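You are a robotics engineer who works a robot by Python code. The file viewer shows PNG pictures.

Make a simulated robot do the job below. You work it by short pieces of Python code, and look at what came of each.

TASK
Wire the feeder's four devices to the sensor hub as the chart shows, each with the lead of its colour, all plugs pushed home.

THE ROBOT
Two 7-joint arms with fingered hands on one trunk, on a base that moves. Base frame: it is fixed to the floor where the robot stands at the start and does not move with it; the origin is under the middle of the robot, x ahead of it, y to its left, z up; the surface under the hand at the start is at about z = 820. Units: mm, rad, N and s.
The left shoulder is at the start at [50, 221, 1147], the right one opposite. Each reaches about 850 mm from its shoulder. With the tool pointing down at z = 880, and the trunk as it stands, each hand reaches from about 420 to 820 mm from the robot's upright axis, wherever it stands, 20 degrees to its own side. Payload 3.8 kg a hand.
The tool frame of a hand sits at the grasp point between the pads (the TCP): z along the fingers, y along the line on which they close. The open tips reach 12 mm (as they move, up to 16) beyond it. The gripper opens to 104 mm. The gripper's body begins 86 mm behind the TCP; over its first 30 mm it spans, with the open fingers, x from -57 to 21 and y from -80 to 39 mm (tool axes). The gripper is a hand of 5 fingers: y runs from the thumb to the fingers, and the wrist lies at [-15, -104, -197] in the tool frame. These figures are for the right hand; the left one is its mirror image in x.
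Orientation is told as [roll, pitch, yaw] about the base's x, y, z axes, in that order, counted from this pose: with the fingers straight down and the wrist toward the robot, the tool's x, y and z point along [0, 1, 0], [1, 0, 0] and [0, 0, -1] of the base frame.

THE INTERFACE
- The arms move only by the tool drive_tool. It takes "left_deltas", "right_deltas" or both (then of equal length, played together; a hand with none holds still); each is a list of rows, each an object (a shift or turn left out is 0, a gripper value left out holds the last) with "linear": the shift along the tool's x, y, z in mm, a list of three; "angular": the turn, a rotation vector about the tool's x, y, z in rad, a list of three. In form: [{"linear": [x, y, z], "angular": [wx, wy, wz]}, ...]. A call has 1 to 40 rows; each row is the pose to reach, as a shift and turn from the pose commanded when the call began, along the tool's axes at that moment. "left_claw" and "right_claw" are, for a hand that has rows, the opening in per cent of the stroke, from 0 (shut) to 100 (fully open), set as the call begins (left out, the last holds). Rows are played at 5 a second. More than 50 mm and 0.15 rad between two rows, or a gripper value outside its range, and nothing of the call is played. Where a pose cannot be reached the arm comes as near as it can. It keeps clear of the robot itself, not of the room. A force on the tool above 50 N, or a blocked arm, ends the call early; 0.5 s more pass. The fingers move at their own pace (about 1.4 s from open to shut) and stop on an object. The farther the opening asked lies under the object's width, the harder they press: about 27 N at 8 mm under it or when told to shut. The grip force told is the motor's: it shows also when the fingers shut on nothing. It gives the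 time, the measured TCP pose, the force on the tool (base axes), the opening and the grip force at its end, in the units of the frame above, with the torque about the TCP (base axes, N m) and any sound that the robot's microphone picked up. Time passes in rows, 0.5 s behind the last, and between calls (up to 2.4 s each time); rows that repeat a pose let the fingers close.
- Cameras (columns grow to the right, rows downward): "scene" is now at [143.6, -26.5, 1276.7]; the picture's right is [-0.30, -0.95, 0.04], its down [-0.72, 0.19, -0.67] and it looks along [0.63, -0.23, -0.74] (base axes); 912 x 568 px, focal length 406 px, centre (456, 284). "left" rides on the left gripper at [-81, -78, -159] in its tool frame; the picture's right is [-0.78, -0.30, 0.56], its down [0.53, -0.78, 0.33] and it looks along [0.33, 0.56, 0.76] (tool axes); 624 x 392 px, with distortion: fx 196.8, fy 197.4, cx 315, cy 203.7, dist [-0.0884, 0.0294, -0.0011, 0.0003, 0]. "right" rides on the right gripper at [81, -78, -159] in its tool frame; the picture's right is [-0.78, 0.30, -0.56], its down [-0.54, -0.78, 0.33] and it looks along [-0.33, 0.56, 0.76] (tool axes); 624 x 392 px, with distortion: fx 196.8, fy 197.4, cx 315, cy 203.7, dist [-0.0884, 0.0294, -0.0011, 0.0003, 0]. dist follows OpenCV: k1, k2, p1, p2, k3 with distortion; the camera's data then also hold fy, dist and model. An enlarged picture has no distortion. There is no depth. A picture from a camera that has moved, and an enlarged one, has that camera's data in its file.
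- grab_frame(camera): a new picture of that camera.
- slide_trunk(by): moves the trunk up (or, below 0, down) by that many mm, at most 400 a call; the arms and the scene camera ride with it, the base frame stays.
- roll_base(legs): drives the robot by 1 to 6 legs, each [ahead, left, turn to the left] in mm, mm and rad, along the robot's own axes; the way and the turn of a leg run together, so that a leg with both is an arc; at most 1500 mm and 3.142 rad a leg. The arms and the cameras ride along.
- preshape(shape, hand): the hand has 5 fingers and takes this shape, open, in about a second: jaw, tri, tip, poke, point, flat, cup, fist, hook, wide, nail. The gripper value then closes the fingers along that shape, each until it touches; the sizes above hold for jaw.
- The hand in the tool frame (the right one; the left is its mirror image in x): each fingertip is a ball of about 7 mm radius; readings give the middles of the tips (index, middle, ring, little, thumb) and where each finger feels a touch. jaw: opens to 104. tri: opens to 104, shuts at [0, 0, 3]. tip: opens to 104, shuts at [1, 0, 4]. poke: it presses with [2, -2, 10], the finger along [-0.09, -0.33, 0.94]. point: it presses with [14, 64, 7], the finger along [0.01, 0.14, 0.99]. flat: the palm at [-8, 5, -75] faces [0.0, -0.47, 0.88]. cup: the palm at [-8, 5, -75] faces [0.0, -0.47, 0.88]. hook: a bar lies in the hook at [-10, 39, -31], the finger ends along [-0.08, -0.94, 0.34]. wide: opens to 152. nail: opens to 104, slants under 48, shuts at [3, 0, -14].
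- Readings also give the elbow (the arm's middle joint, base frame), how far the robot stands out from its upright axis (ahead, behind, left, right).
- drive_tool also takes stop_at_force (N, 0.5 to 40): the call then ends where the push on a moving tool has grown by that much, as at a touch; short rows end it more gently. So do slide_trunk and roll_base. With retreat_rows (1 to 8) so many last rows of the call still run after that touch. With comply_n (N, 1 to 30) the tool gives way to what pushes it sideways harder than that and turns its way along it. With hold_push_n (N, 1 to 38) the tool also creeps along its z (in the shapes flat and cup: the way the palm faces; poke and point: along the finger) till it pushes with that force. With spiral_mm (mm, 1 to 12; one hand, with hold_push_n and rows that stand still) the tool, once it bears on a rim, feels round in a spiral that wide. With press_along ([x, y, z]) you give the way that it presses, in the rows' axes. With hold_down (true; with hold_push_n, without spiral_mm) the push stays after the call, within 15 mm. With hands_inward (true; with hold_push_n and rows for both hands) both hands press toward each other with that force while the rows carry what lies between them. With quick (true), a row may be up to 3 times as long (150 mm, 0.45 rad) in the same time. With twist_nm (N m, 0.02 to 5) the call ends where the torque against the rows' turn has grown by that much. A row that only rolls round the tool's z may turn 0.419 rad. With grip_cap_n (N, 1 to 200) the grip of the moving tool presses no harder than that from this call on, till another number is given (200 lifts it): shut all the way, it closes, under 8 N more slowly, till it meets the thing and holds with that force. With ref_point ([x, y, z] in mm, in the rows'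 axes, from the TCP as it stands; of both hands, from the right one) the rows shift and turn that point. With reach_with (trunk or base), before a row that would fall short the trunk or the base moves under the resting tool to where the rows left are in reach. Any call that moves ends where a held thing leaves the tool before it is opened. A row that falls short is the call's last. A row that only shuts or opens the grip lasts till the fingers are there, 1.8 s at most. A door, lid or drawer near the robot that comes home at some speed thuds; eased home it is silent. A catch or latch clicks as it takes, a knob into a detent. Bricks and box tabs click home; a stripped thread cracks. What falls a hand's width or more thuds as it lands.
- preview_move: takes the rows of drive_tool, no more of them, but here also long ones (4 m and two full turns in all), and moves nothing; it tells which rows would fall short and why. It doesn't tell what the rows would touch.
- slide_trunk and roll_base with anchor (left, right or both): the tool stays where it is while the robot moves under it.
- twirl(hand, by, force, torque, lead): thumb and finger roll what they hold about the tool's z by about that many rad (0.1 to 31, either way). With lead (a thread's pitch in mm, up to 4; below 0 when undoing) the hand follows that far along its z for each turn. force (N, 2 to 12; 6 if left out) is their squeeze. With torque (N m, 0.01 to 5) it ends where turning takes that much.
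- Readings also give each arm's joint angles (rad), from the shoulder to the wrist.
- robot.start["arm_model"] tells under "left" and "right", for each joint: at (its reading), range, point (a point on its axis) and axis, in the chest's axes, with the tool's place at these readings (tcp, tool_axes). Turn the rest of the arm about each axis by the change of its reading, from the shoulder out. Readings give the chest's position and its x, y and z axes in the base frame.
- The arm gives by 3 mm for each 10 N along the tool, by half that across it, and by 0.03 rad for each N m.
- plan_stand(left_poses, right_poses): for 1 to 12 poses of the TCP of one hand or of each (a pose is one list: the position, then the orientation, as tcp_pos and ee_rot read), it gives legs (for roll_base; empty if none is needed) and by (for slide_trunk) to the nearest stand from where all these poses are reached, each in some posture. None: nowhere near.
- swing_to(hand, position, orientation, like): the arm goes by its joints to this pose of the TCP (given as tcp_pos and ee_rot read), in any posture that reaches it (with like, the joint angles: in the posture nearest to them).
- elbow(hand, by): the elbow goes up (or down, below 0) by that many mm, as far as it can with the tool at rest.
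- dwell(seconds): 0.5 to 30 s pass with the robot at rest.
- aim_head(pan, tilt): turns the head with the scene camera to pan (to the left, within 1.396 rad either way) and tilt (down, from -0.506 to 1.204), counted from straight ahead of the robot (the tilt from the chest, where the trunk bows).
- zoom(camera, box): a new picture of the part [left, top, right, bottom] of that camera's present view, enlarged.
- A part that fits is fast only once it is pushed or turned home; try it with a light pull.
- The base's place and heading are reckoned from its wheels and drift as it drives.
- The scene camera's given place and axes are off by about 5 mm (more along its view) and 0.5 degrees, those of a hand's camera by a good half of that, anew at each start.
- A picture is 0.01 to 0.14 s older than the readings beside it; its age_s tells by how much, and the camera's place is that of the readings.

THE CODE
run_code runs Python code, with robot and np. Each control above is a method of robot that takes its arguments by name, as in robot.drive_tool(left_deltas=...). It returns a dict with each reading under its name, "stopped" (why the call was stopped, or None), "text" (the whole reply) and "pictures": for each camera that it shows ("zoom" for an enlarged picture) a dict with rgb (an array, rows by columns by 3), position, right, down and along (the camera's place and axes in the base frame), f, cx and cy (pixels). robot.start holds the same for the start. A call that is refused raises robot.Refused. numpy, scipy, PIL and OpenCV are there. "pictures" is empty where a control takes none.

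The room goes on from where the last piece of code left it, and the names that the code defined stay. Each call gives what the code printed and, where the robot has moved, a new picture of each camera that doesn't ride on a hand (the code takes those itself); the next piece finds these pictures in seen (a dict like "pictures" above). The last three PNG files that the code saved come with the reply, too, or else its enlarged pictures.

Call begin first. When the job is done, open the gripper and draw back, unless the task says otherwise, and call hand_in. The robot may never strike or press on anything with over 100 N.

Request:
begin()

```text
The code runs in /workdir/runs/start0.
clock: 0.0
left_tcp_pos: [569.5, 16.5, 1145.4]
left_ee_rot: [0.001, -0.002, 0.0]
left_wrist_force: [0.5, -0.4, 0.2]
left_moment: [0.01, 0.02, 0.01]
left_opening: 103.8
left_gripper_force: 0.0
left_shape: jaw
left_fingertips: [[-5.5, 57.9, 2.7], [11.3, 59.5, 4.4], [28.3, 60.9, 0.8], [43.1, 56.7, -19.3], [-0.3, -59.5, 1.5]]
left_joint angles: [1.913, 0.365, -1.253, 1.491, -1.998, 1.674, -2.107]
left_elbow: [325.3, 296.4, 1211.5]
right_tcp_pos: [448.1, -394.3, 1107.0]
right_ee_rot: [0.0, 0.001, 0.0]
right_wrist_force: [-0.3, 0.3, 0.0]
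right_moment: [0.0, -0.03, 0.02]
right_opening: 103.7
right_gripper_force: 0.1
right_shape: jaw
right_fingertips: [[6.2, 57.6, 3.5], [-12.0, 58.4, 3.7], [-28.4, 58.7, -0.5], [-42.9, 56.9, -19.8], [-0.2, -58.0, 2.3]]
right_joint angles: [0.646, 1.211, 0.187, 2.018, 1.262, -1.752, 0.36]
right_elbow: [123.4, -495.9, 1077.7]
trunk travel left (down, up): [-225.0, 231.0]
robot x, y, heading: [0.5, -2.1, 0.002]
stands out: [645.0, 316.0, 373.0, 569.0]
chest position: [11.8, -0.1, 1151.6]
chest axes: [[0.99, 0.0, -0.1411], [0.0, 1.0, 0.0001], [0.1411, -0.0001, 0.99]]
head pan, tilt: [-0.307, 0.698]
at 0 s; pictures: scene
```

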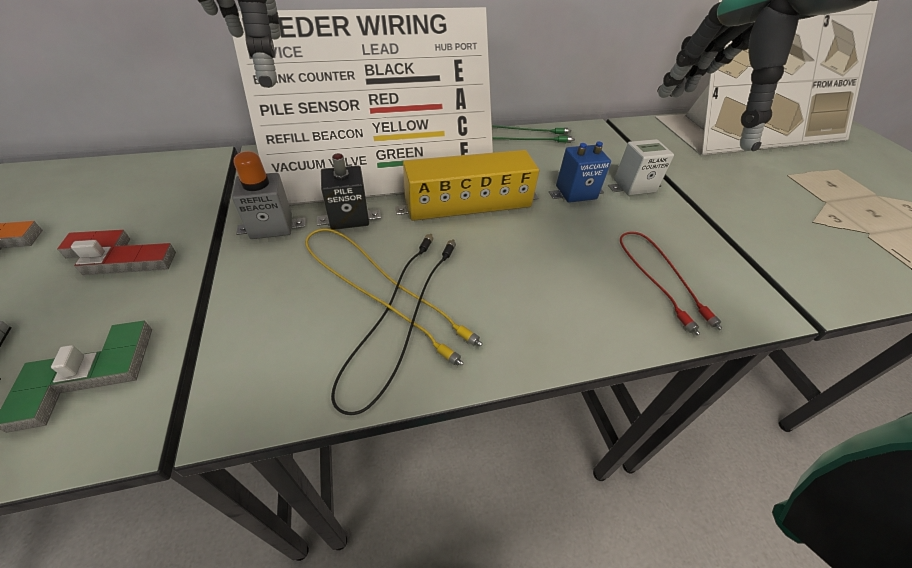

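```python
from PIL import Image
import json
print(robot.start.keys())
p=robot.start['pictures']['scene']
print({k:v for k,v in p.items() if k!='rgb'})
print(robot.start['arm_model'])
for i,b in enumerate([[220,0,520,200],[390,110,690,260],[220,130,440,270]]):
    r=robot.zoom(camera='scene',box=b)
    z=r['pictures']['zoom']
    print({k:v for k,v in z.items() if k!='rgb'},z['rgb'].shape)
    Image.fromarray(z['rgb']).save(f'z{i}.png')
```

```text
dict_keys(['stopped', 'text', 'clock', 'left_tcp_pos', 'left_ee_rot', 'left_wrist_force', 'left_moment', 'left_opening', 'left_gripper_force', 'left_shape', 'left_fingertips', 'left_joint angles', 'left_elbow', 'right_tcp_pos', 'right_ee_rot', 'right_wrist_force', 'right_moment', 'right_opening', 'right_gripper_force', 'right_shape', 'right_fingertips', 'right_joint angles', 'right_elbow', 'trunk travel left (down, up)', 'robot x, y, heading', 'stands out', 'chest position', 'chest axes', 'head pan, tilt', 'pictures', 'arm_model'])
{'position': array([ 143.6,  -26.5, 1276.7]), 'right': array([-0.2989, -0.9533,  0.0425]), 'down': array([-0.7151,  0.1943, -0.6715]), 'along': array([ 0.6319, -0.2311, -0.7398]), 'f': 406.0, 'cx': 456.0, 'cy': 284.0, 'age_s': 0.105}
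{'left': {'at': [1.91236, 0.3653, -1.25227, 1.49051, -1.99805, 1.67464, -2.10609], 'range': [[-1.15192, 2.96706], [-0.40143, 2.56563], [-2.56563, 2.56563], [0.03491, 2.51327], [-2.86234, 2.86234], [-2.00713, 2.00713], [-3.00197, 3.00197]], 'point': [[39.7, 152.2, 0.2], [39.7, 221.2, 0.2], [116.8, 252.5, 27.6], [303.0, 299.3, 103.7], [358.3, 222.2, 157.4], [421.8, 31.4, 253.9], [460.8, 31.4, 215.0]], 'axis': [[0.0, -1.0, 0.0001], [-0.3352, 0.0001, 0.9422], [-0.88, -0.3573, -0.313], [0.4237, -0.2926, -0.8572], [-0.2847, 0.8554, -0.4327], [0.6071, 0.5102, 0.6093], [-0.7084, 0.0001, 0.7058]], 'slides': [False, False, False, False, False, False, False], 'tcp': [553.0, 16.4, 73.3], 'tool_axes': [[0.0, 1.0, -0.0001], [0.99, 0.0, 0.141], [0.141, -0.0001, -0.99]]}, 'right': {'at': [0.64507, 1.21126, 0.1871, 2.01795, 1.26117, -1.75266, 0.35867], 'range': [[-1.15192, 2.96706], [-0.40143, 2.56563], [-2.56563, 2.56563], [0.03491, 2.51327], [-2.86234, 2.86234], [-2.00713, 2.00713], [-3.00197, 3.00197]], 'point': [[39.7, -152.0, 0.2], [39.7, -221.0, 0.2], [58.2, -303.0, -24.4], [121.6, -496.3, -60.2], [190.7, -485.8, 23.5], [307.1, -408.7, 197.4], [346.1, -408.7, 158.6]], 'axis': [[0.0, -1.0, 0.0001], [-0.7989, 0.0, -0.6015], [0.2116, -0.9361, -0.281], [-0.7018, -0.3457, 0.6229], [0.5219, 0.3458, 0.7798], [0.2481, -0.9362, 0.249], [0.7083, -0.0001, -0.7059]], 'slides': [False, False, False, False, False, False, False], 'tcp': [438.3, -393.7, 16.8], 'tool_axes': [[-0.0003, 1.0, -0.0004], [0.99, 0.0004, 0.1409], [0.1409, -0.0004, -0.99]]}}
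{'position': array([ 143.6,  -26.5, 1276.7]), 'right': array([-0.2989, -0.9533,  0.0425]), 'down': array([-0.7151,  0.1943, -0.6715]), 'along': array([ 0.6319, -0.2311, -0.7398]), 'f': 1153.0, 'cx': 700.2, 'cy': 806.6, 'age_s': 0.105} (568, 912, 3)
{'position': array([ 143.6,  -26.5, 1276.7]), 'right': array([-0.2989, -0.9533,  0.0425]), 'down': array([-0.7151,  0.1943, -0.6715]), 'along': array([ 0.6319, -0.2311, -0.7398]), 'f': 1234.2, 'cx': 200.6, 'cy': 585.0, 'age_s': 0.105} (568, 912, 3)
{'position': array([ 143.6,  -26.5, 1276.7]), 'right': array([-0.2989, -0.9533,  0.0425]), 'down': array([-0.7151,  0.1943, -0.6715]), 'along': array([ 0.6319, -0.2311, -0.7398]), 'f': 1647.2, 'cx': 967.2, 'cy': 624.8, 'age_s': 0.105} (568, 912, 3)
at 0 s; pictures: z0.png, z1.png, z2.png
```

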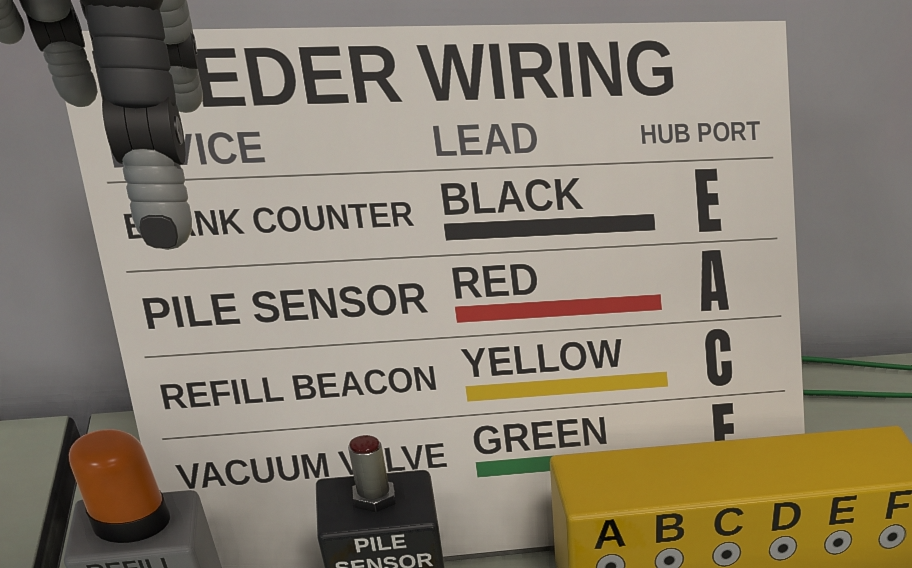

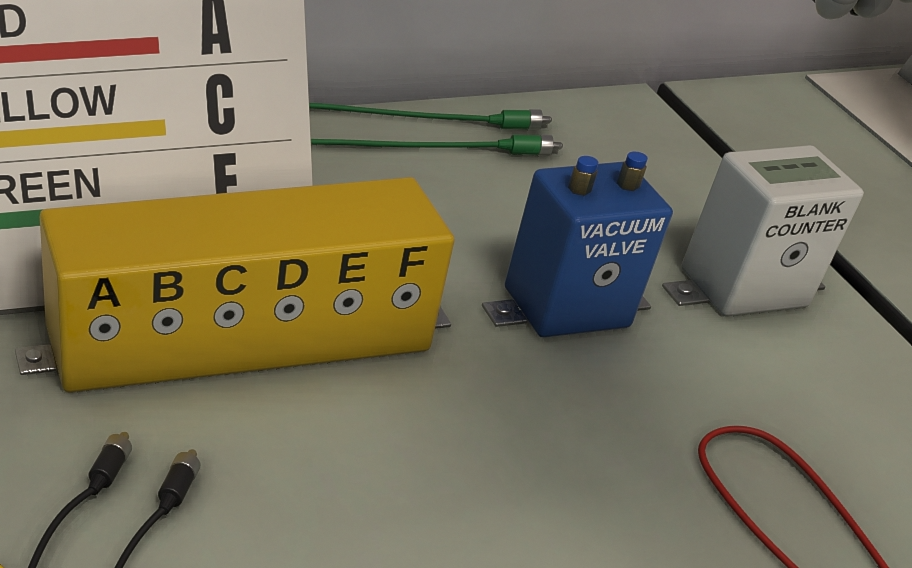

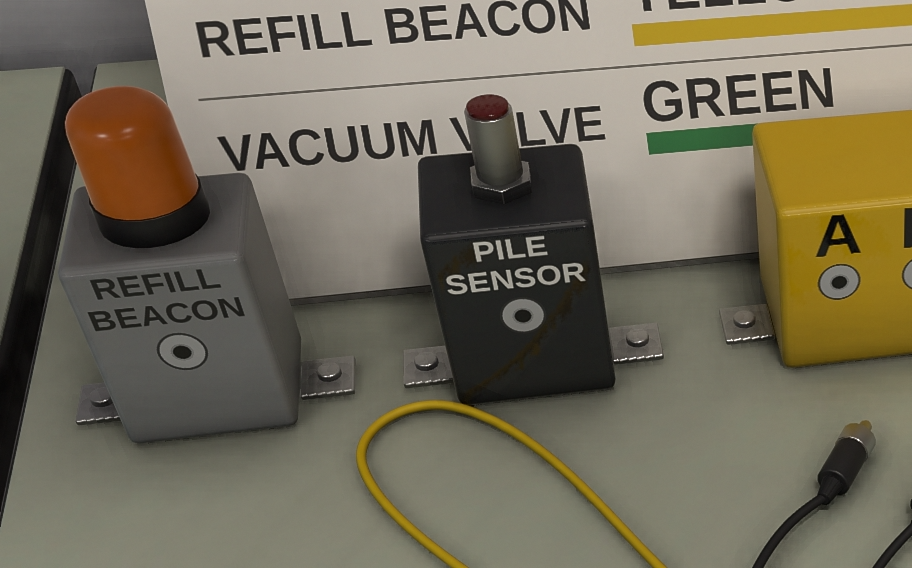

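```python
import cv2
from scipy.spatial.transform import Rotation as Rot
np.set_printoptions(precision=1,suppress=True,linewidth=160)
def ray(p,u,v):
    if 'dist' in p and p.get('dist') is not None:
        K=np.array([[p['f'],0,p['cx']],[0,p.get('fy',p['f']),p['cy']],[0,0,1.]])
        xy=cv2.undistortPointsIter(np.array([[[u,v]]],float),K,np.array(p['dist'],float),None,None,(3,100,1e-9))[0,0]
    else:
        xy=((u-p['cx'])/p['f'],(v-p['cy'])/p['f'])
    d=np.array(p['along'])+xy[0]*np.array(p['right'])+xy[1]*np.array(p['down'])
    return np.array(p['position'],float),d/np.linalg.norm(d)
def onz(p,u,v,z=820):
    o,d=ray(p,u,v); return o+d*(z-o[2])/d[2]
def onx(p,u,v,x):
    o,d=ray(p,u,v); return o+d*(x-o[0])/d[0]
def proj(p,P):
    d=np.array(P,float)-np.array(p['position'])
    c=np.array([d@p['right'],d@p['down'],d@p['along']])
    if 'dist' in p and p.get('dist') is not None:
        K=np.array([[p['f'],0,p['cx']],[0,p.get('fy',p['f']),p['cy']],[0,0,1.]])
        return cv2.projectPoints(c[None],np.zeros(3),np.zeros(3),K,np.array(p['dist'],float))[0][0,0]
    return np.array([p['cx']+p['f']*c[0]/c[2],p['cy']+p['f']*c[1]/c[2]])
def tri(obs):
    A=np.zeros((3,3));b=np.zeros(3);rs=[]
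    for p,u,v in obs:
        o,d=ray(p,u,v);M=np.eye(3)-np.outer(d,d);A+=M;b+=M@o;rs.append((o,M))
    X=np.linalg.solve(A,b)
    return X,[round(float(np.linalg.norm(M@(X-o))),1) for o,M in rs]
def save(p,name,s=1):
    im=Image.fromarray(p['rgb'])
    if s!=1: im=im.resize((int(im.width*s),int(im.height*s)),Image.LANCZOS)
    im.save(name)
def grab(c,name=None,s=1):
    p=robot.grab_frame(camera=c)['pictures'][c]
    if name: save(p,name,s)
    return p
def zoom(c,box,name=None):
    p=robot.zoom(camera=c,box=[int(round(x)) for x in box])['pictures']['zoom']
    if name: save(p,name)
    return p
S0=robot.start['pictures']['scene']
for n,(u,v) in dict(tableFL=(175,470),tableFR=(815,335),tableBR=(606,119),hubFL=(411,221),hubFR=(532,207),beaconFL=(248,239),beaconFR=(291,235),pileFL=(331,229),pileFR=(369,225),valveFL=(568,203),valveFR=(597,200),cntFL=(628,195),cntFR=(656,193),chartBL=(270,204),chartBR=(494,185),
   blk1=(426,243),blk2=(448,250),y1=(465,334),y2=(446,353),r1=(686,320),r2=(708,315),g1=(560,131),g2=(562,139)).items():
    print(n,onz(S0,u,v))
L0=grab('left','l.png',1.5);R0=grab('right','r.png',1.5)
print({k:v for k,v in L0.items() if k!='rgb'})
zoom('scene',[280,200,520,430],'z0.png')
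```

```text
tableFL [360.4 193.1 820. ]
tableFR [ 304.9 -635.9  820. ]
tableBR [ 965.6 -696.8  820. ]
hubFL [ 697.1 -137.5  820. ]
hubFR [ 681.2 -363.8  820. ]
beaconFL [718.  130.2 820. ]
beaconFR [710.9  63.3 820. ]
pileFL [709.9  -1.6 820. ]
pileFR [704.5 -65.1 820. ]
valveFL [ 675.6 -436.1  820. ]
valveFR [ 670.4 -495.9  820. ]
cntFL [ 669.8 -565.   820. ]
cntFR [ 661.8 -624.5  820. ]
chartBL [806.3  95.4 820. ]
chartBR [ 764.9 -320.   820. ]
blk1 [ 634.8 -148.5  820. ]
blk2 [ 609.2 -179.   820. ]
y1 [ 442.2 -153.4  820. ]
y2 [ 420.2 -119.8  820. ]
r1 [ 378.7 -470.6  820. ]
r2 [ 377.6 -509.   820. ]
g1 [ 935.2 -552.9  820. ]
g2 [ 899.6 -539.7  820. ]
{'position': array([ 490.6,  -64.9, 1306.2]), 'right': array([-0.3, -0.8, -0.6]), 'down': array([-0.8,  0.5, -0.3]), 'along': array([ 0.6,  0.3, -0.8]), 'f': 196.8, 'cx': 315.0, 'cy': 203.7, 'fy': 197.4, 'dist': array([-0.1,  0. , -0. ,  0. ,  0. ]), 'model': 'radial', 'age_s': 0.093}
at 0 s; pictures: l.png, r.png, z0.png
```

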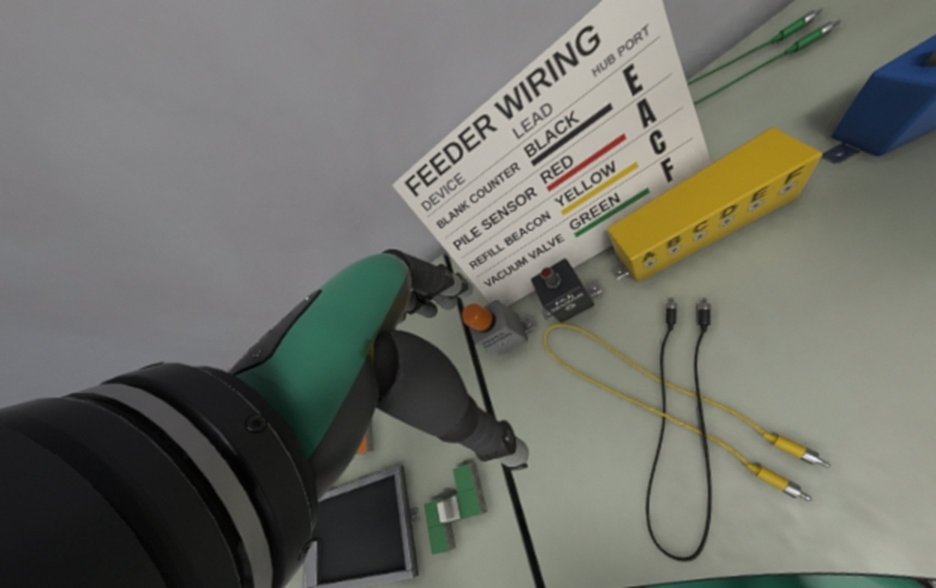

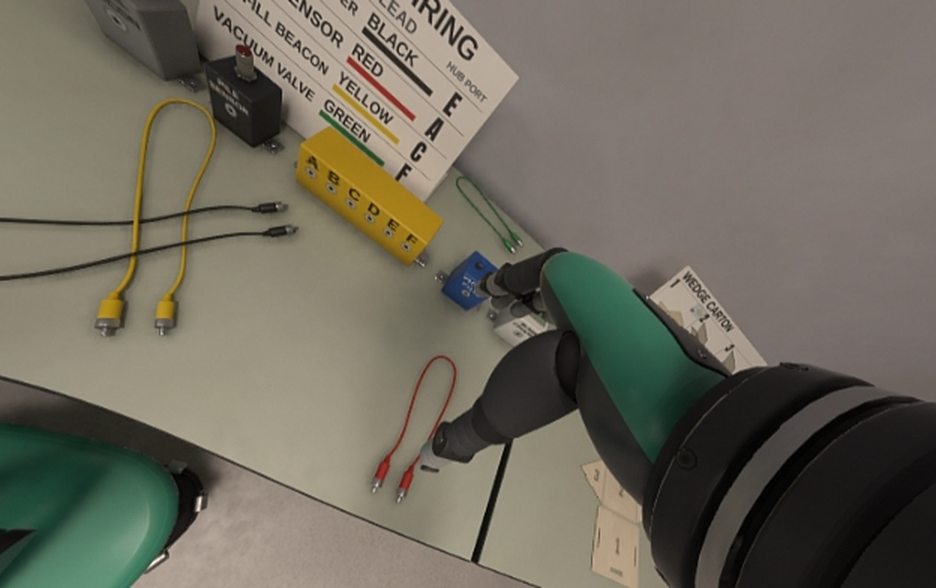

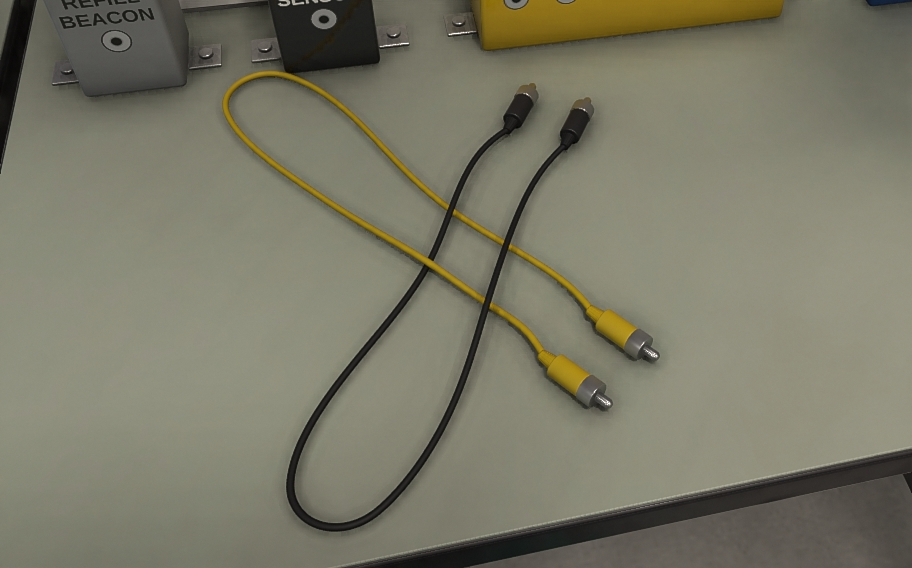

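```python
Zy=zoom('scene',[365,285,517,380],'z0.png')
Zr=zoom('scene',[620,270,772,365],'z1.png')
Zh=zoom('scene',[400,145,552,240],'z2.png')
```

```text
at 0 s; pictures: z0.png, z1.png, z2.png
```

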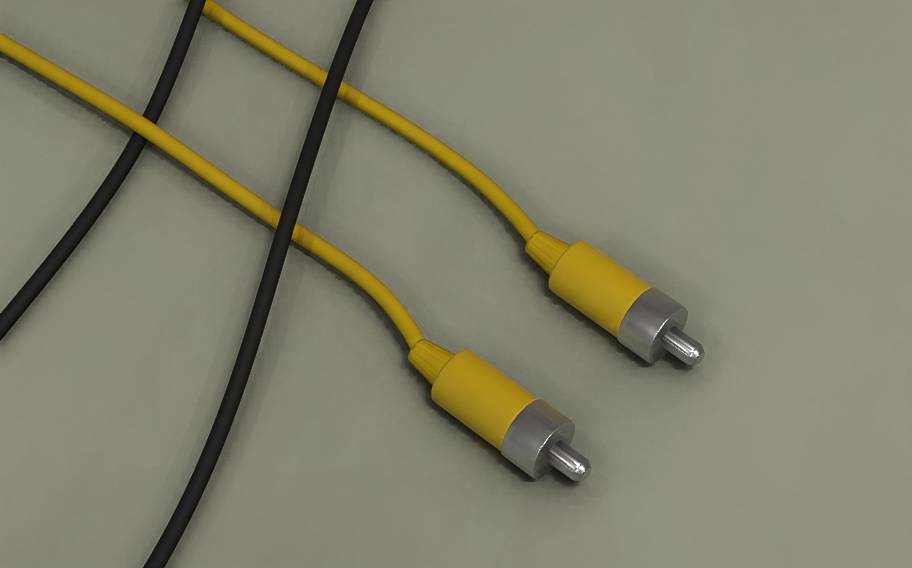

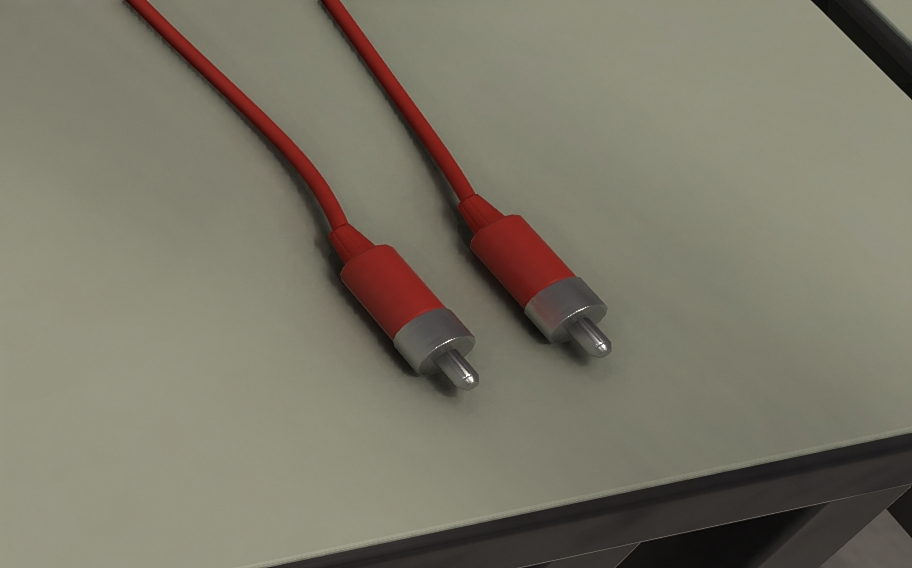

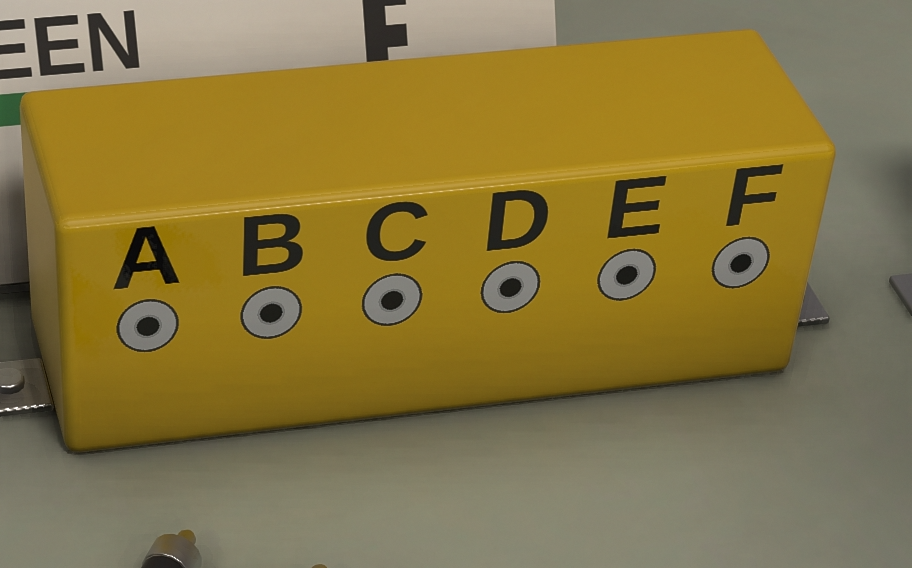

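```python
for n,(u,v) in dict(tip=(589,473),collarF=(556,452),collarR=(523,425),bodyR=(449,372),relief=(416,348),side1=(461,350),side2=(431,394)).items():
    print(n,onz(Zy,u,v,827.5))
print(np.linalg.norm(onz(Zy,461,350,827)-onz(Zy,431,394,827)))
for n,c in dict(L=L0,R=R0).items():
    print(n,proj(c,[690,-250,865]))
ZL=zoom('left',[410,90,566,188],'z0.png')
ZR=zoom('right',[180,85,336,183],'z1.png')
ZR2=zoom('right',[270,95,426,193],'z2.png')
```

```text
tip [ 393.8 -134.6  827.5]
collarF [ 400.6 -129.4  827.5]
collarR [ 409.  -124.6  827.5]
bodyR [ 426.3 -113.   827.5]
relief [ 434.3 -107.7  827.5]
side1 [ 431.1 -117.1  827.5]
side2 [ 421.9 -107.7  827.5]
13.153298136937915
L [475.1 150.6]
R [240.5 141.3]
at 0 s; pictures: z0.png, z1.png, z2.png
```

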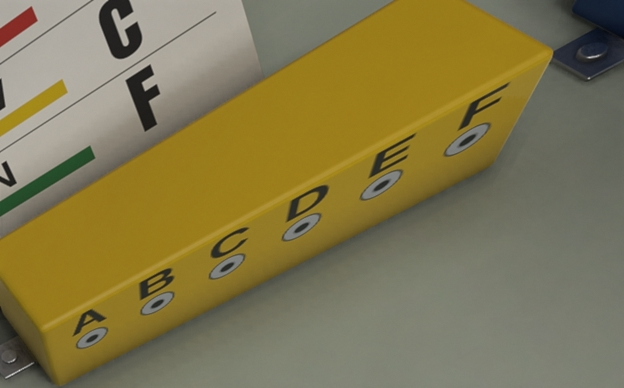

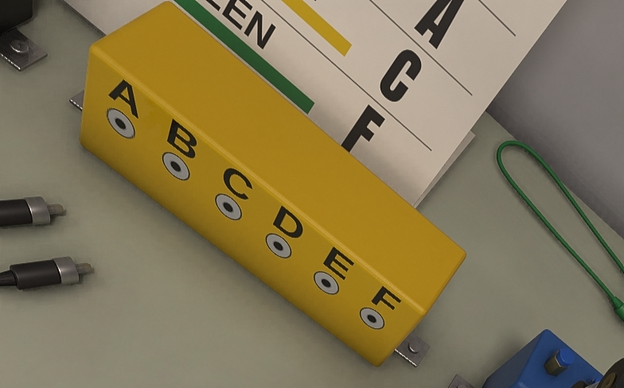

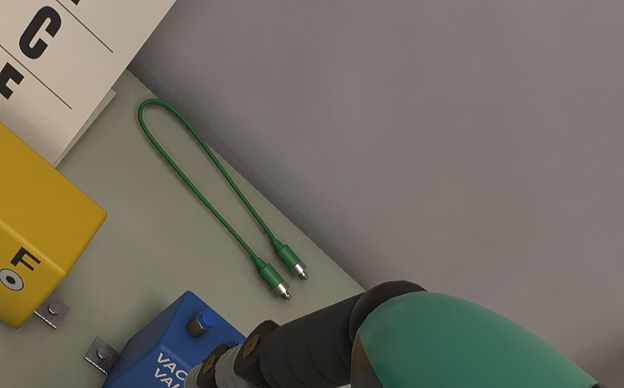

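```python
hs=dict(A=(147.5,325.5),B=(271,312.5),C=(392,299.5),D=(510.5,287),E=(626.5,274.5),F=(740.5,262.5))
hl=dict(A=(91.5,338.5),B=(157,304),C=(227,266.5),D=(301,227),E=(381,184.5),F=(467,139))
hr=dict(A=(120.5,123),B=(175.5,166),C=(228,207),D=(278,246),E=(326,282.5),F=(371.5,318))
PORT={}
for k in hs:
    X,e=tri([(Zh,*hs[k]),(ZL,*hl[k]),(ZR,*hr[k])]);PORT[k]=X;print(k,X,e, tri([(ZL,*hl[k]),(ZR,*hr[k])]))
print('hub FL bottom',tri([(Zh,70,452),(ZL,62,386),(ZR,80,143)]))
print('hub FR top',tri([(Zh,834,148),(ZL,553,52),(ZR,424,307)]))
print('hub BR top',tri([(Zh,755,30),(ZR,466,256)]))
print('chart TR',tri([(S0,486,7),(R0,519/1.5,78/1.5)]))
print('chart TL',tri([(S0,233,11),(L0,393/1.5,184/1.5)]))
print('chart BR',onz(ZR2,55,168), 'foot',onz(ZR2,115,94))
print('wall',onz(ZR2,128,69),onz(ZR2,365,292))
for n,(u,v) in dict(gtip1=(290,298),grel1=(257,259),gtip2=(307,279),grel2=(275,241),loop=(146,101)).items(): print(n,onz(ZR2,u,v,826))
print('beacon top',tri([(S0,243,156),(L0,472/1.5,313/1.5)]))
print('pile top',tri([(S0,338,156),(L0,547/1.5,272/1.5),(R0,243/1.5,49/1.5)]))
print('pile port',tri([(S0,346.5,208),(L0,571/1.5,307/1.5),(R0,232/1.5,111/1.5)]))
```

```text
A [ 692.4 -159.5  866.5] [2.0, 1.8, 2.3] (array([ 692.6, -158.7,  867.4]), [1.8, 1.8])
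B [ 690.3 -195.2  866.1] [1.8, 1.7, 2.4] (array([ 690.3, -194.4,  867.3]), [1.8, 1.8])
C [ 688.4 -231.   865.8] [1.6, 1.4, 2.3] (array([ 688.1, -230.3,  867.3]), [1.6, 1.6])
D [ 686.6 -266.7  865.2] [1.5, 1.3, 2.3] (array([ 686.3, -266. ,  866.9]), [1.6, 1.6])
E [ 684.6 -302.5  865. ] [1.5, 1.4, 2.6] (array([ 684. , -301.6,  867.4]), [1.8, 1.8])
F [ 682.5 -338.3  864.7] [1.5, 1.3, 2.6] (array([ 681.7, -337.2,  867.4]), [1.8, 1.8])
hub FL bottom (array([ 694.5, -137.1,  824.4]), [1.3, 1.5, 2.5])
hub FR top (array([ 681.7, -359.6,  902.4]), [3.2, 2.0, 4.9])
hub BR top (array([ 751.9, -367.9,  897.3]), [1.3, 1.3])
chart TR (array([ 909.8, -328.5, 1085.6]), [3.3, 3.3])
chart TL (array([ 924.3,   76.7, 1089.9]), [5.7, 5.7])
chart BR [ 840.9 -324.1  820. ] foot [ 964.4 -331.7  820. ]
wall [1005.6 -329.3  820. ] [ 983.4 -654.3  820. ]
gtip1 [ 892.5 -565.5  826. ]
grel1 [ 905.8 -518.9  826. ]
gtip2 [ 930.4 -577.4  826. ]
grel2 [ 943.5 -530.4  826. ]
loop [ 978.2 -357.7  826. ]
beacon top (array([734.4,  94.4, 956. ]), [0.2, 0.2])
pile top (array([727.3, -34.2, 945. ]), [2.7, 1.3, 2.2])
pile port (array([700.4, -31.8, 866.1]), [1.7, 2.7, 2.3])
at 0 s; pictures: none, as the robot has not moved
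```

```python
def show(r,h):
    print(h,'tcp',np.array(r[h+'_tcp_pos']),'rot',np.round(np.degrees(r[h+'_ee_rot']),1),'F',np.array(r[h+'_wrist_force']),'M',r[h+'_moment'],'open',r[h+'_opening'],'gf',r[h+'_gripper_force'],'stopped',r['stopped'])
robot.aim_head(pan=-0.75,tilt=0.35)
ims=[]
for sh in ['tip','tri','nail']:
    r=robot.preshape(shape=sh,hand='right')
    print(sh,r['right_opening'],r['right_fingertips'])
    for c in [30,13]:
        r=robot.drive_tool(right_deltas=[{}]*6,right_claw=c)
        print('  ',c,r['right_opening'],r['right_fingertips'])
    p=grab('scene');uv=proj(p,np.array(r['right_tcp_pos'])+[0,0,50])
    zoom('scene',[uv[0]-160,uv[1]-100,uv[0]+160,uv[1]+100],f'{sh}.png')
print(r['text'])
```

```text
tip 103.0 [[1.2, 58.2, 3.7], [-8.4, -2.7, -42.1], [-24.8, -8.4, -50.3], [-36.9, -9.0, -55.4], [-0.2, -58.0, 2.3]]
   30 32.6 [[0.1, 23.2, 4.0], [-8.7, -3.5, -46.6], [-24.1, -6.7, -54.7], [-36.5, -6.6, -61.5], [-0.5, -23.5, 2.6]]
   13 12.5 [[0.9, 13.3, 3.9], [-8.7, -3.5, -46.6], [-24.1, -6.7, -54.7], [-36.5, -6.6, -61.5], [0.6, -14.9, 2.5]]
tri 95.8 [[7.9, 57.2, 3.0], [-9.3, 54.3, 4.9], [-24.1, -6.7, -54.7], [-36.5, -6.6, -61.5], [-0.2, -58.0, 2.0]]
   30 30.0 [[9.2, 22.0, 4.4], [-9.0, 21.9, 4.2], [-24.1, -6.7, -54.7], [-37.6, -8.2, -62.2], [0.3, -23.0, 2.9]]
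   13 11.4 [[9.5, 12.8, 4.1], [-8.6, 13.6, 3.9], [-25.1, -6.5, -55.3], [-37.6, -8.2, -62.2], [-0.1, -13.8, 3.3]]
nail 98.3 [[1.8, 56.3, 2.6], [-9.1, -4.8, -43.7], [-25.1, -6.5, -55.3], [-37.6, -8.2, -62.2], [0.0, -57.7, 2.4]]
   30 31.8 [[1.6, 23.4, -13.8], [-9.1, -3.6, -47.6], [-25.2, -7.7, -55.9], [-36.2, -8.4, -62.2], [1.9, -23.7, -14.9]]
   13 13.6 [[3.7, 13.3, -14.3], [-9.1, -3.6, -47.6], [-25.2, -7.7, -55.9], [-36.5, -8.1, -63.0], [2.7, -15.3, -15.1]]
clock: 18.5
left_tcp_pos: [569.4, 16.4, 1145.4]
left_ee_rot: [0.001, -0.002, 0.0]
left_wrist_force: [1.0, -0.6, 0.3]
left_mean force: [0.14, -0.19, -0.12]
left_moment: [-0.02, 0.01, -0.01]
left_opening: 103.8
left_gripper_force: 0.0
left_shape: jaw
left_fingertips: [[-5.5, 57.9, 2.7], [11.3, 59.5, 4.4], [28.3, 60.9, 0.8], [43.1, 56.7, -19.3], [-0.3, -59.5, 1.5]]
left_joint angles: [1.913, 0.365, -1.253, 1.491, -1.998, 1.676, -2.107]
left_elbow: [325.3, 296.4, 1211.5]
right_tcp_pos: [448.1, -394.3, 1107.0]
right_ee_rot: [0.0, 0.001, 0.0]
right_wrist_force: [0.1, -0.1, 0.4]
right_mean force: [-0.08, -0.08, -0.1]
right_moment: [-0.04, -0.01, 0.02]
right_opening: 13.6
right_gripper_force: 0.0
right_shape: nail
right_fingertips: [[3.7, 13.3, -14.3], [-9.1, -3.6, -47.6], [-25.2, -7.7, -55.9], [-36.5, -8.1, -63.0], [2.7, -15.3, -15.1]]
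right_joint angles: [0.646, 1.211, 0.187, 2.018, 1.262, -1.752, 0.36]
right_elbow: [123.4, -495.9, 1077.7]
right joints allow a turn about the tool's z of: [0.698, -1.571]
trunk travel left (down, up): [-225.0, 231.0]
robot x, y, heading: [0.5, -2.1, 0.002]
stands out: [645.0, 316.0, 373.0, 569.0]
chest position: [11.8, -0.1, 1151.6]
chest axes: [[0.99, 0.0, -0.1411], [0.0, 1.0, 0.0001], [0.1411, -0.0001, 0.99]]
head pan, tilt: [-0.75, 0.353]
at 19 s; pictures: scene, tip.png, tri.png, nail.png
```

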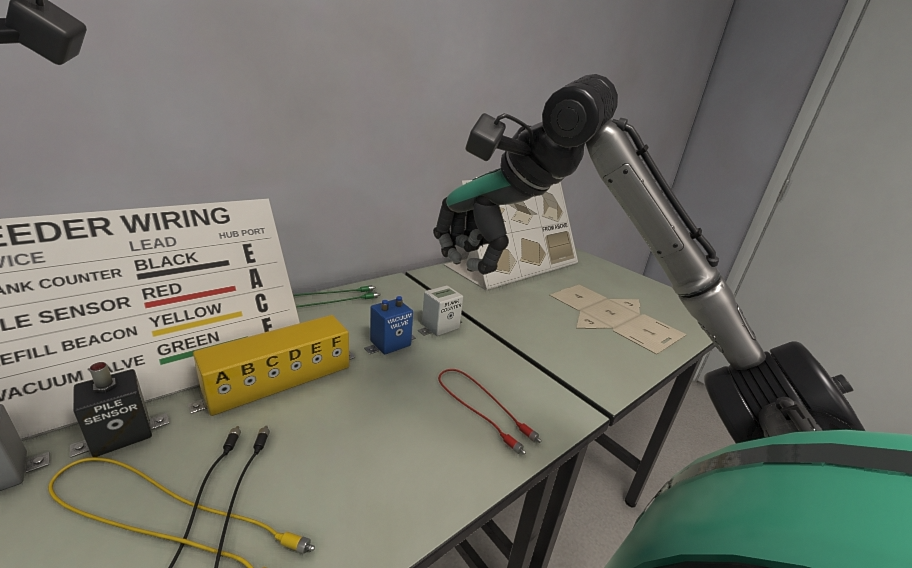

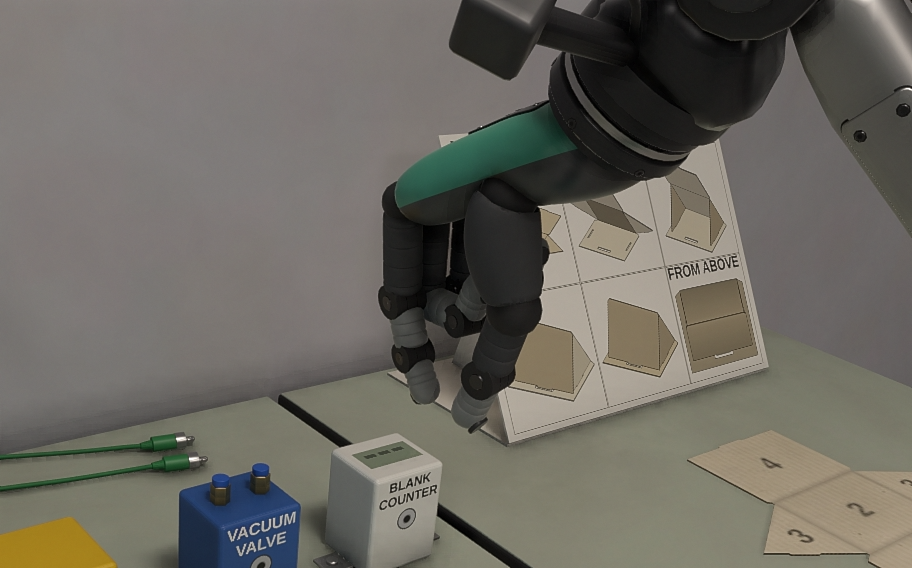

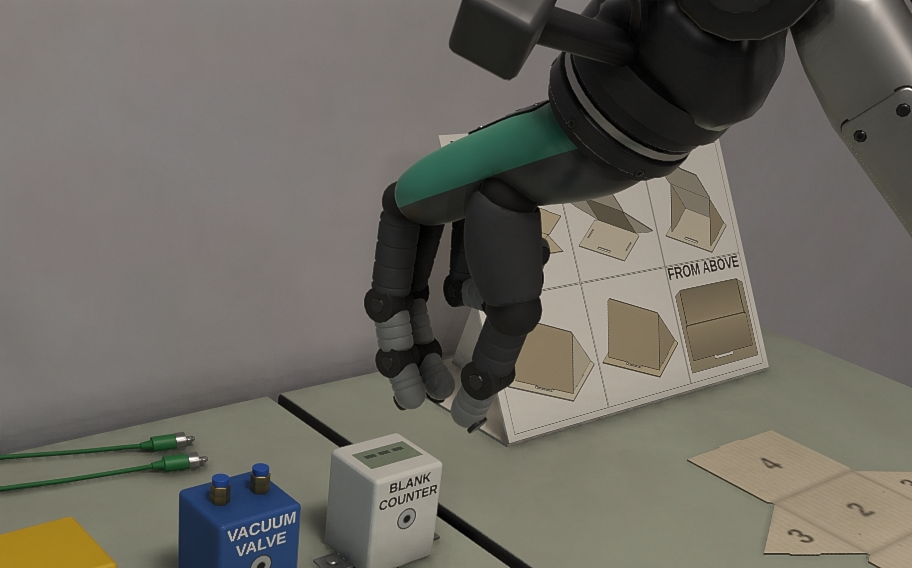

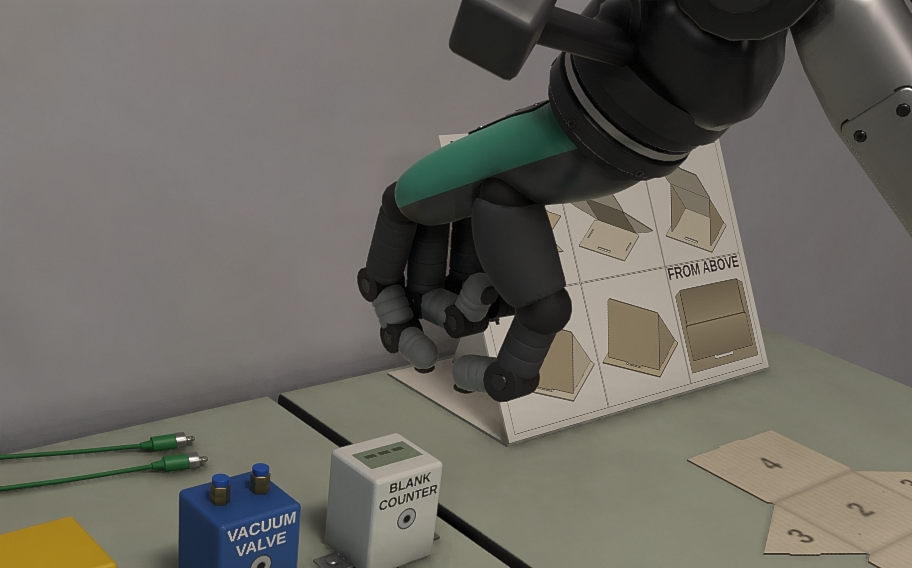

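```python
from scipy.optimize import least_squares
R0m=np.array([[0,1,0],[1,0,0],[0,0,-1.]]).T
def e2R(e): return Rot.from_euler('xyz',e).as_matrix()@R0m
def R2e(R): return Rot.from_matrix(R@R0m.T).as_euler('xyz')
ST={'r':r}
def upd(r): ST['r']=r; return r
def pose(h): r=ST['r']; return np.array(r[h+'_tcp_pos'],float),e2R(r[h+'_ee_rot'])
def joints(h): return np.array(ST['r'][h+'_joint angles'])
def chest(): r=ST['r']; return np.array(r['chest position'],float),np.array(r['chest axes'],float).T
AM=robot.start['arm_model']
def fk(h,q,ch=None,full=False):
    m=AM[h];cp,cR=ch or chest()
    R=np.eye(3);t=np.zeros(3);pts=[]
    for i in range(7):
        a=np.array(m['axis'][i]);a=a/np.linalg.norm(a);p=np.array(m['point'][i])
        pts.append(cp+cR@(R@p+t))
        Ri=Rot.from_rotvec(a*(q[i]-m['at'][i])).as_matrix()
        t=R@(p-Ri@p)+t;R=R@Ri
    P=cp+cR@(R@np.array(m['tcp'])+t);RR=cR@R@np.array(m['tool_axes']).T
    return (P,RR,np.array(pts)) if full else (P,RR)
def ik(h,P,R,q0,ch=None,w=0.02,marg=0.12):
    rg=np.array(AM[h]['range']);lo=rg[:,0]+marg;hi=rg[:,1]-marg
    q0=np.clip(q0,lo+1e-3,hi-1e-3)
    def f(q):
        p,r_=fk(h,q,ch)
        return np.r_[(p-P)/100,Rot.from_matrix(r_@R.T).as_rotvec()*2,w*(q-q0)]
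    s=least_squares(f,q0,bounds=(lo,hi),max_nfev=60)
    e=f(s.x);return s.x,np.linalg.norm(e[:3])*100,np.linalg.norm(e[3:6])/2
def gR(phi,a,s):
    phi=np.radians(phi);a=np.radians(a)
    u=np.array([np.cos(phi),np.sin(phi),0]);k=np.array([0,0,1.])
    z=np.sin(a)*u-np.cos(a)*k;x=s*(np.cos(a)*u+np.sin(a)*k)
    return np.array([x,np.cross(z,x),z]).T
def uv_(phi): return np.array([np.cos(np.radians(phi)),np.sin(np.radians(phi)),0])
for h in ['left','right']: print(fk(h,joints(h),full=True),pose(h))
def P6(P,R): return [float(x) for x in P]+[float(x) for x in R2e(R)]
for nm,P,phi in [('A',[670,-158,865],-3.5),('pile',[680,-31,865],-3.5),('beacon',[690,97,865],-3.5),('counter',[645,-593,865],-3.5),('blk2',[600,-175,830],-40),('y2',[418,-118,830],-145),('r1',[378,-470,830],185),('g1',[899,-540,830],-106)]:
    for h in ['left','right']:
        for s in [1,-1]:
            a=40 if (s==1)==(h=='left') else 20
            try:
                o=robot.plan_stand(**{h+'_poses':[P6(P,gR(phi,a,s))]})
                print(nm,h,s,a,{k:v for k,v in o.items() if k in('legs','by')})
            except robot.Refused as e: print(nm,h,s,e)
print(o['text'])
```

```text
(array([ 569.3,   16.4, 1146.1]), array([[ 0.,  1., -0.],
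       [ 1., -0.,  0.],
       [ 0., -0., -1.]]), array([[  51.1,  152.1, 1146.2],
       [  51.1,  221.1, 1146.2],
       [ 131.3,  252.4, 1162.5],
       [ 326.4,  299.1, 1211.7],
       [ 388.6,  221.9, 1257. ],
       [ 465. ,   31. , 1343.4],
       [ 498.1,   31.1, 1299.4]])) (array([ 569.4,   16.4, 1145.4]), array([[-0.,  1.,  0.],
       [ 1.,  0.,  0.],
       [ 0.,  0., -1.]]))
(array([ 448.2, -393.5, 1106.7]), array([[-0.,  1.,  0.],
       [ 1.,  0.,  0.],
       [ 0.,  0., -1.]]), array([[  51.1, -152.1, 1146.2],
       [  51.1, -221.1, 1146.2],
       [  66. , -303.1, 1119.2],
       [ 123.8, -496.4, 1074.8],
       [ 203.9, -485.9, 1148. ],
       [ 343.6, -408.8, 1303.9],
       [ 376.8, -408.7, 1260. ]])) (array([ 448.1, -394.3, 1107. ]), array([[ 0.,  1., -0.],
       [ 1.,  0.,  0.],
       [ 0., -0., -1.]]))
A left 1 40 {'legs': [[75.0, -75.0, 0.0]], 'by': 0.0}
A left -1 20 {'legs': [[150.0, -150.0, 0.0]], 'by': -100.0}
A right 1 20 {'legs': [[75.0, 75.0, 0.0]], 'by': 0.0}
A right -1 40 {'legs': [], 'by': -100.0}
pile left 1 40 {'legs': [[75.0, 0.0, 0.0]], 'by': 0.0}
pile left -1 20 {'legs': [[150.0, -75.0, 0.0]], 'by': 0.0}
pile right 1 20 {'legs': [[75.0, 75.0, 0.0]], 'by': -200.0}
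pile right -1 40 {'legs': [], 'by': -100.0}
beacon left 1 40 {'legs': [], 'by': -100.0}
beacon left -1 20 {'legs': [[75.0, 0.0, 0.0]], 'by': -100.0}
beacon right 1 20 {'legs': [[75.0, 75.0, 0.0], [0.0, 0.0, 0.262]], 'by': -200.0}
beacon right -1 40 {'legs': [[75.0, 75.0, 0.0]], 'by': 0.0}
counter left 1 40 {'legs': [[150.0, -300.0, 0.0]], 'by': -100.0}
counter left -1 20 {'legs': [[75.0, -450.0, 0.0], [0.0, 0.0, -0.524]], 'by': -100.0}
counter right 1 20 {'legs': [[75.0, -75.0, 0.0]], 'by': 0.0}
counter right -1 40 {'legs': [[150.0, -150.0, 0.0]], 'by': 0.0}
blk2 left 1 40 {'legs': [[75.0, 0.0, 0.0]], 'by': -100.0}
blk2 left -1 20 {'legs': [[75.0, -75.0, 0.0]], 'by': -100.0}
blk2 right 1 20 {'legs': [[75.0, 0.0, 0.0]], 'by': -100.0}
blk2 right -1 40 {'legs': [], 'by': 0.0}
y2 left 1 40 {'legs': [[75.0, -75.0, 0.0]], 'by': -100.0}
y2 left -1 20 {'legs': [], 'by': 0.0}
y2 right 1 20 {'legs': [], 'by': -100.0}
y2 right -1 40 {'legs': [], 'by': 0.0}
r1 left 1 40 {'legs': [[75.0, -450.0, 0.0]], 'by': -100.0}
r1 left -1 20 {'legs': [[75.0, -225.0, 0.0]], 'by': 0.0}
r1 right 1 20 {'legs': [], 'by': -200.0}
r1 right -1 40 {'legs': [], 'by': 0.0}
g1 left 1 40 {'legs': None, 'by': None}
g1 left -1 20 {'legs': [[225.0, -300.0, 0.0], [0.0, 0.0, -0.524]], 'by': -100.0}
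g1 right 1 20 {'legs': None, 'by': None}
g1 right -1 40 {'legs': [[225.0, -150.0, 0.0], [0.0, 0.0, 0.262]], 'by': -100.0}
legs: [[225.0, -150.0, 0.0], [0.0, 0.0, 0.262]]
by: -100.0
at 19 s; pictures: scene
```

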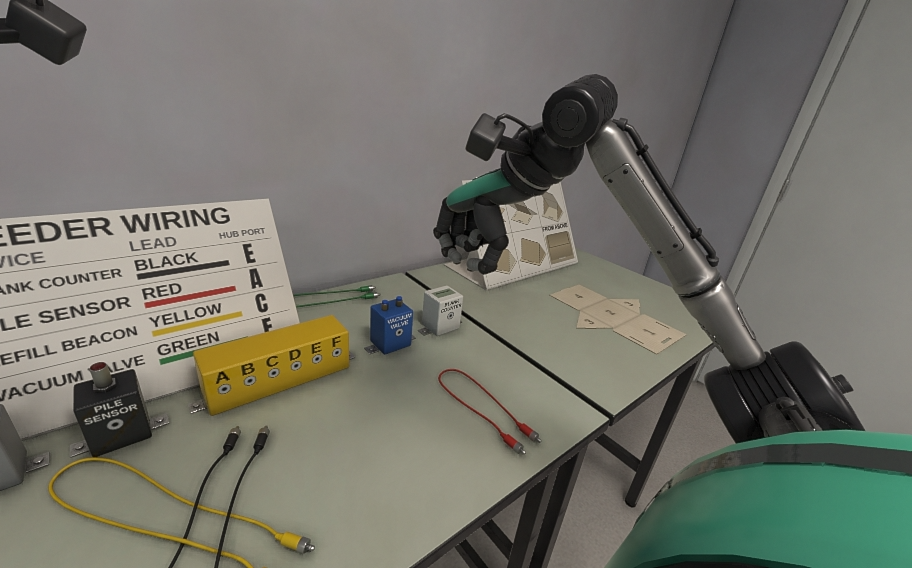

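```python
r=upd(robot.preshape(shape='tip',hand='right'))
r=upd(robot.preshape(shape='tip',hand='left'))
r=upd(robot.aim_head(pan=0,tilt=1.2));Sd=grab('scene','a.png')
r=upd(robot.aim_head(pan=-0.9,tilt=1.1));Sd2=grab('scene','b.png')
r=upd(robot.aim_head(pan=-0.3,tilt=0.7))
print(Sd['position'])
```

```text
[ 112.3   -0.2 1243.7]
at 26 s; pictures: scene, a.png, b.png
```

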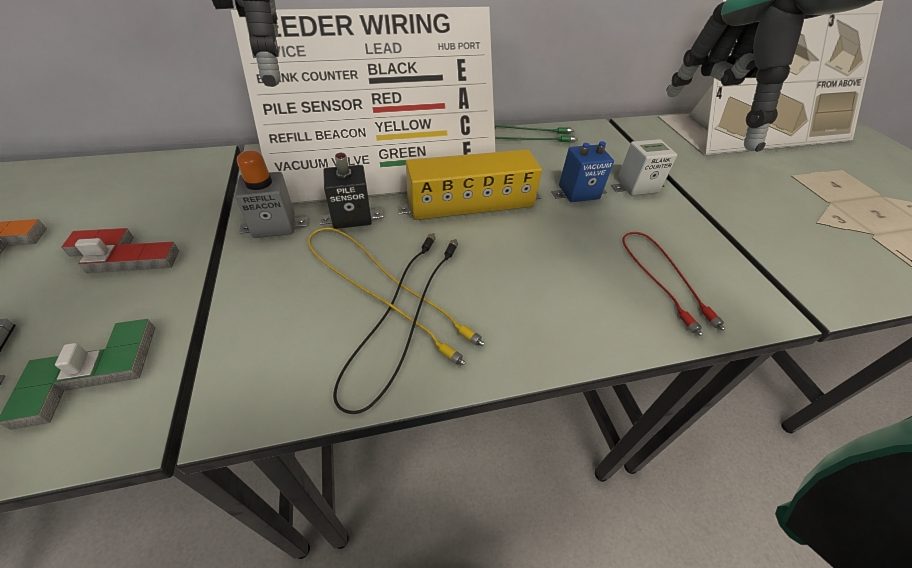

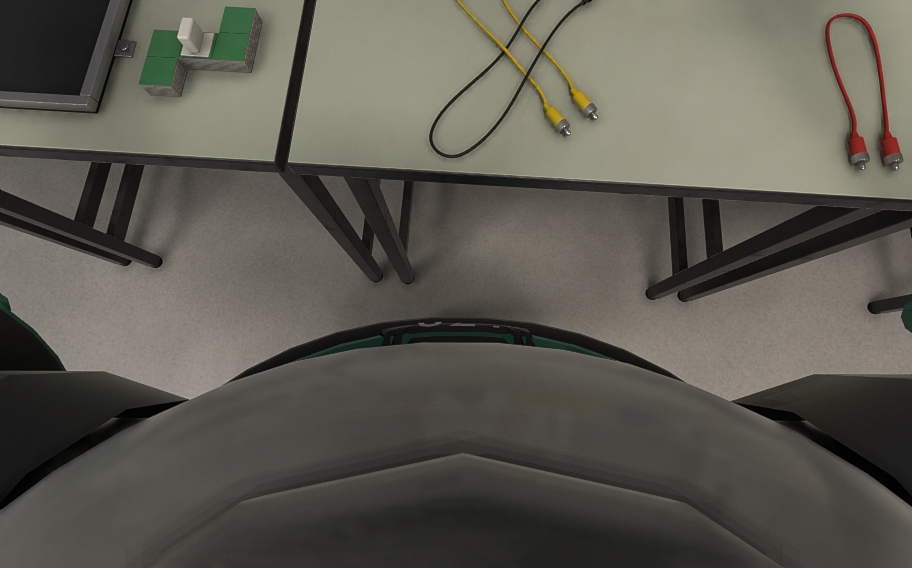

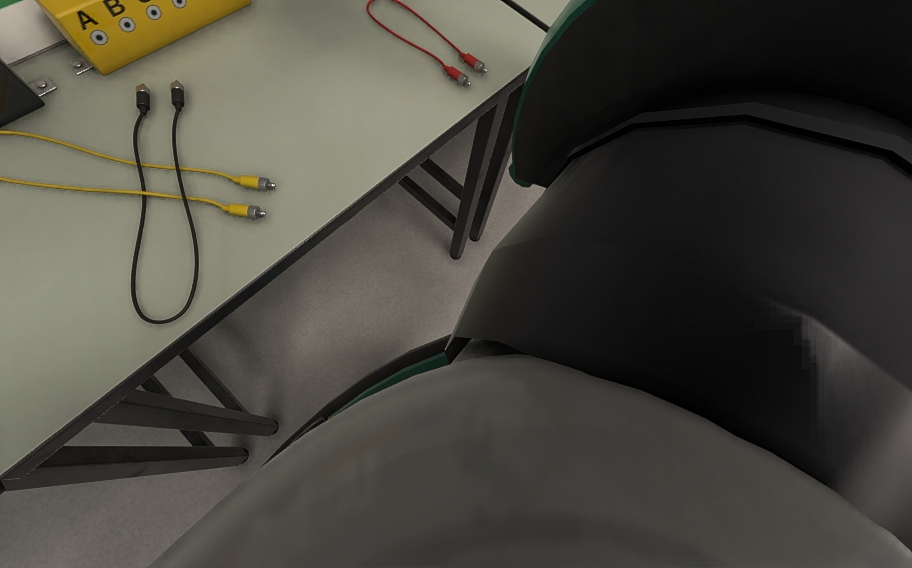

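```python
print('legs',[onz(Sd,u,v,0) for u,v in [(377,281),(409,283),(650,297),(683,300)]])
def mkrows(h,way,step=20,astep=0.09,P0=None,R0=None):
    if P0 is None: P0,R0=pose(h)
    rows=[];Pa,Ra=P0,R0
    for Pb,Rb in way:
        Pb=np.array(Pb,float) if Pb is not None else Pa
        Rb=Ra if Rb is None else Rb
        rv=Rot.from_matrix(Rb@Ra.T).as_rotvec()
        n=max(1,int(np.ceil(max(np.linalg.norm(Pb-Pa)/step,np.linalg.norm(rv)/astep))))
        for i in range(1,n+1):
            t=i/n;P=Pa+(Pb-Pa)*t;R=Rot.from_rotvec(rv*t).as_matrix()@Ra
            rows.append((P,R))
        Pa,Ra=Pb,Rb
    return rows
def rel(rows,P0,R0):
    return [{'linear':[float(x) for x in R0.T@(P-P0)],'angular':[float(x) for x in Rot.from_matrix(R0.T@R).as_rotvec()]} for P,R in rows]
def prev(h,way,step=45,astep=0.14):
    P0,R0=pose(h);rows=mkrows(h,way,step,astep)
    o=robot.preview_move(**{h+'_deltas':rel(rows[:40],P0,R0)});return o['text']
def go(h,way,step=20,astep=0.09,claw=None,quiet=False,**kw):
    rows=mkrows(h,way,step,astep)
    while rows:
        P0,R0=pose(h)
        n=min(len(rows),30)
        a={h+'_deltas':rel(rows[:n],P0,R0)}
        if claw is not None: a[h+'_claw']=claw
        r=upd(robot.drive_tool(**a,**kw))
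        Pt,Rt=rows[n-1];rows=rows[n:]
        P,R=pose(h);e=np.linalg.norm(P-Pt);ea=np.linalg.norm(Rot.from_matrix(R@Rt.T).as_rotvec())
        if r['stopped'] or e>8 or ea>0.06:
            if not quiet: print('!! short',round(e,1),round(ea,3),r['stopped'])
            break
    if not quiet: show(r,h)
    return r
def extra(r):
    keys=('clock','left_','right_','trunk travel','robot x','stands out','chest','head pan','right joints','left joints')
    for l in r['text'].split('\n'):
        if not l.startswith(keys) or 'touch' in l: print('   >',l)
P,R=pose('right')
Rn=Rot.from_euler('y',0.75).as_matrix()@R
print(prev('right',[([400,-420,1080],Rn)]))
```

```text
legs [array([414.4, 248.4,   0. ]), array([407.8, 147.4,   0. ]), array([ 361.9, -606.5,    0. ]), array([ 352.3, -708.3,    0. ])]
every row is in reach
right fingertips at the last pose, as now bent (base frame): [[439.0, -420.0, 1039.0], [428.0, -429.0, 1117.0], [432.0, -445.0, 1125.0], [436.0, -457.0, 1131.0], [354.0, -420.0, 1120.0]]
at 28 s; pictures: scene
```

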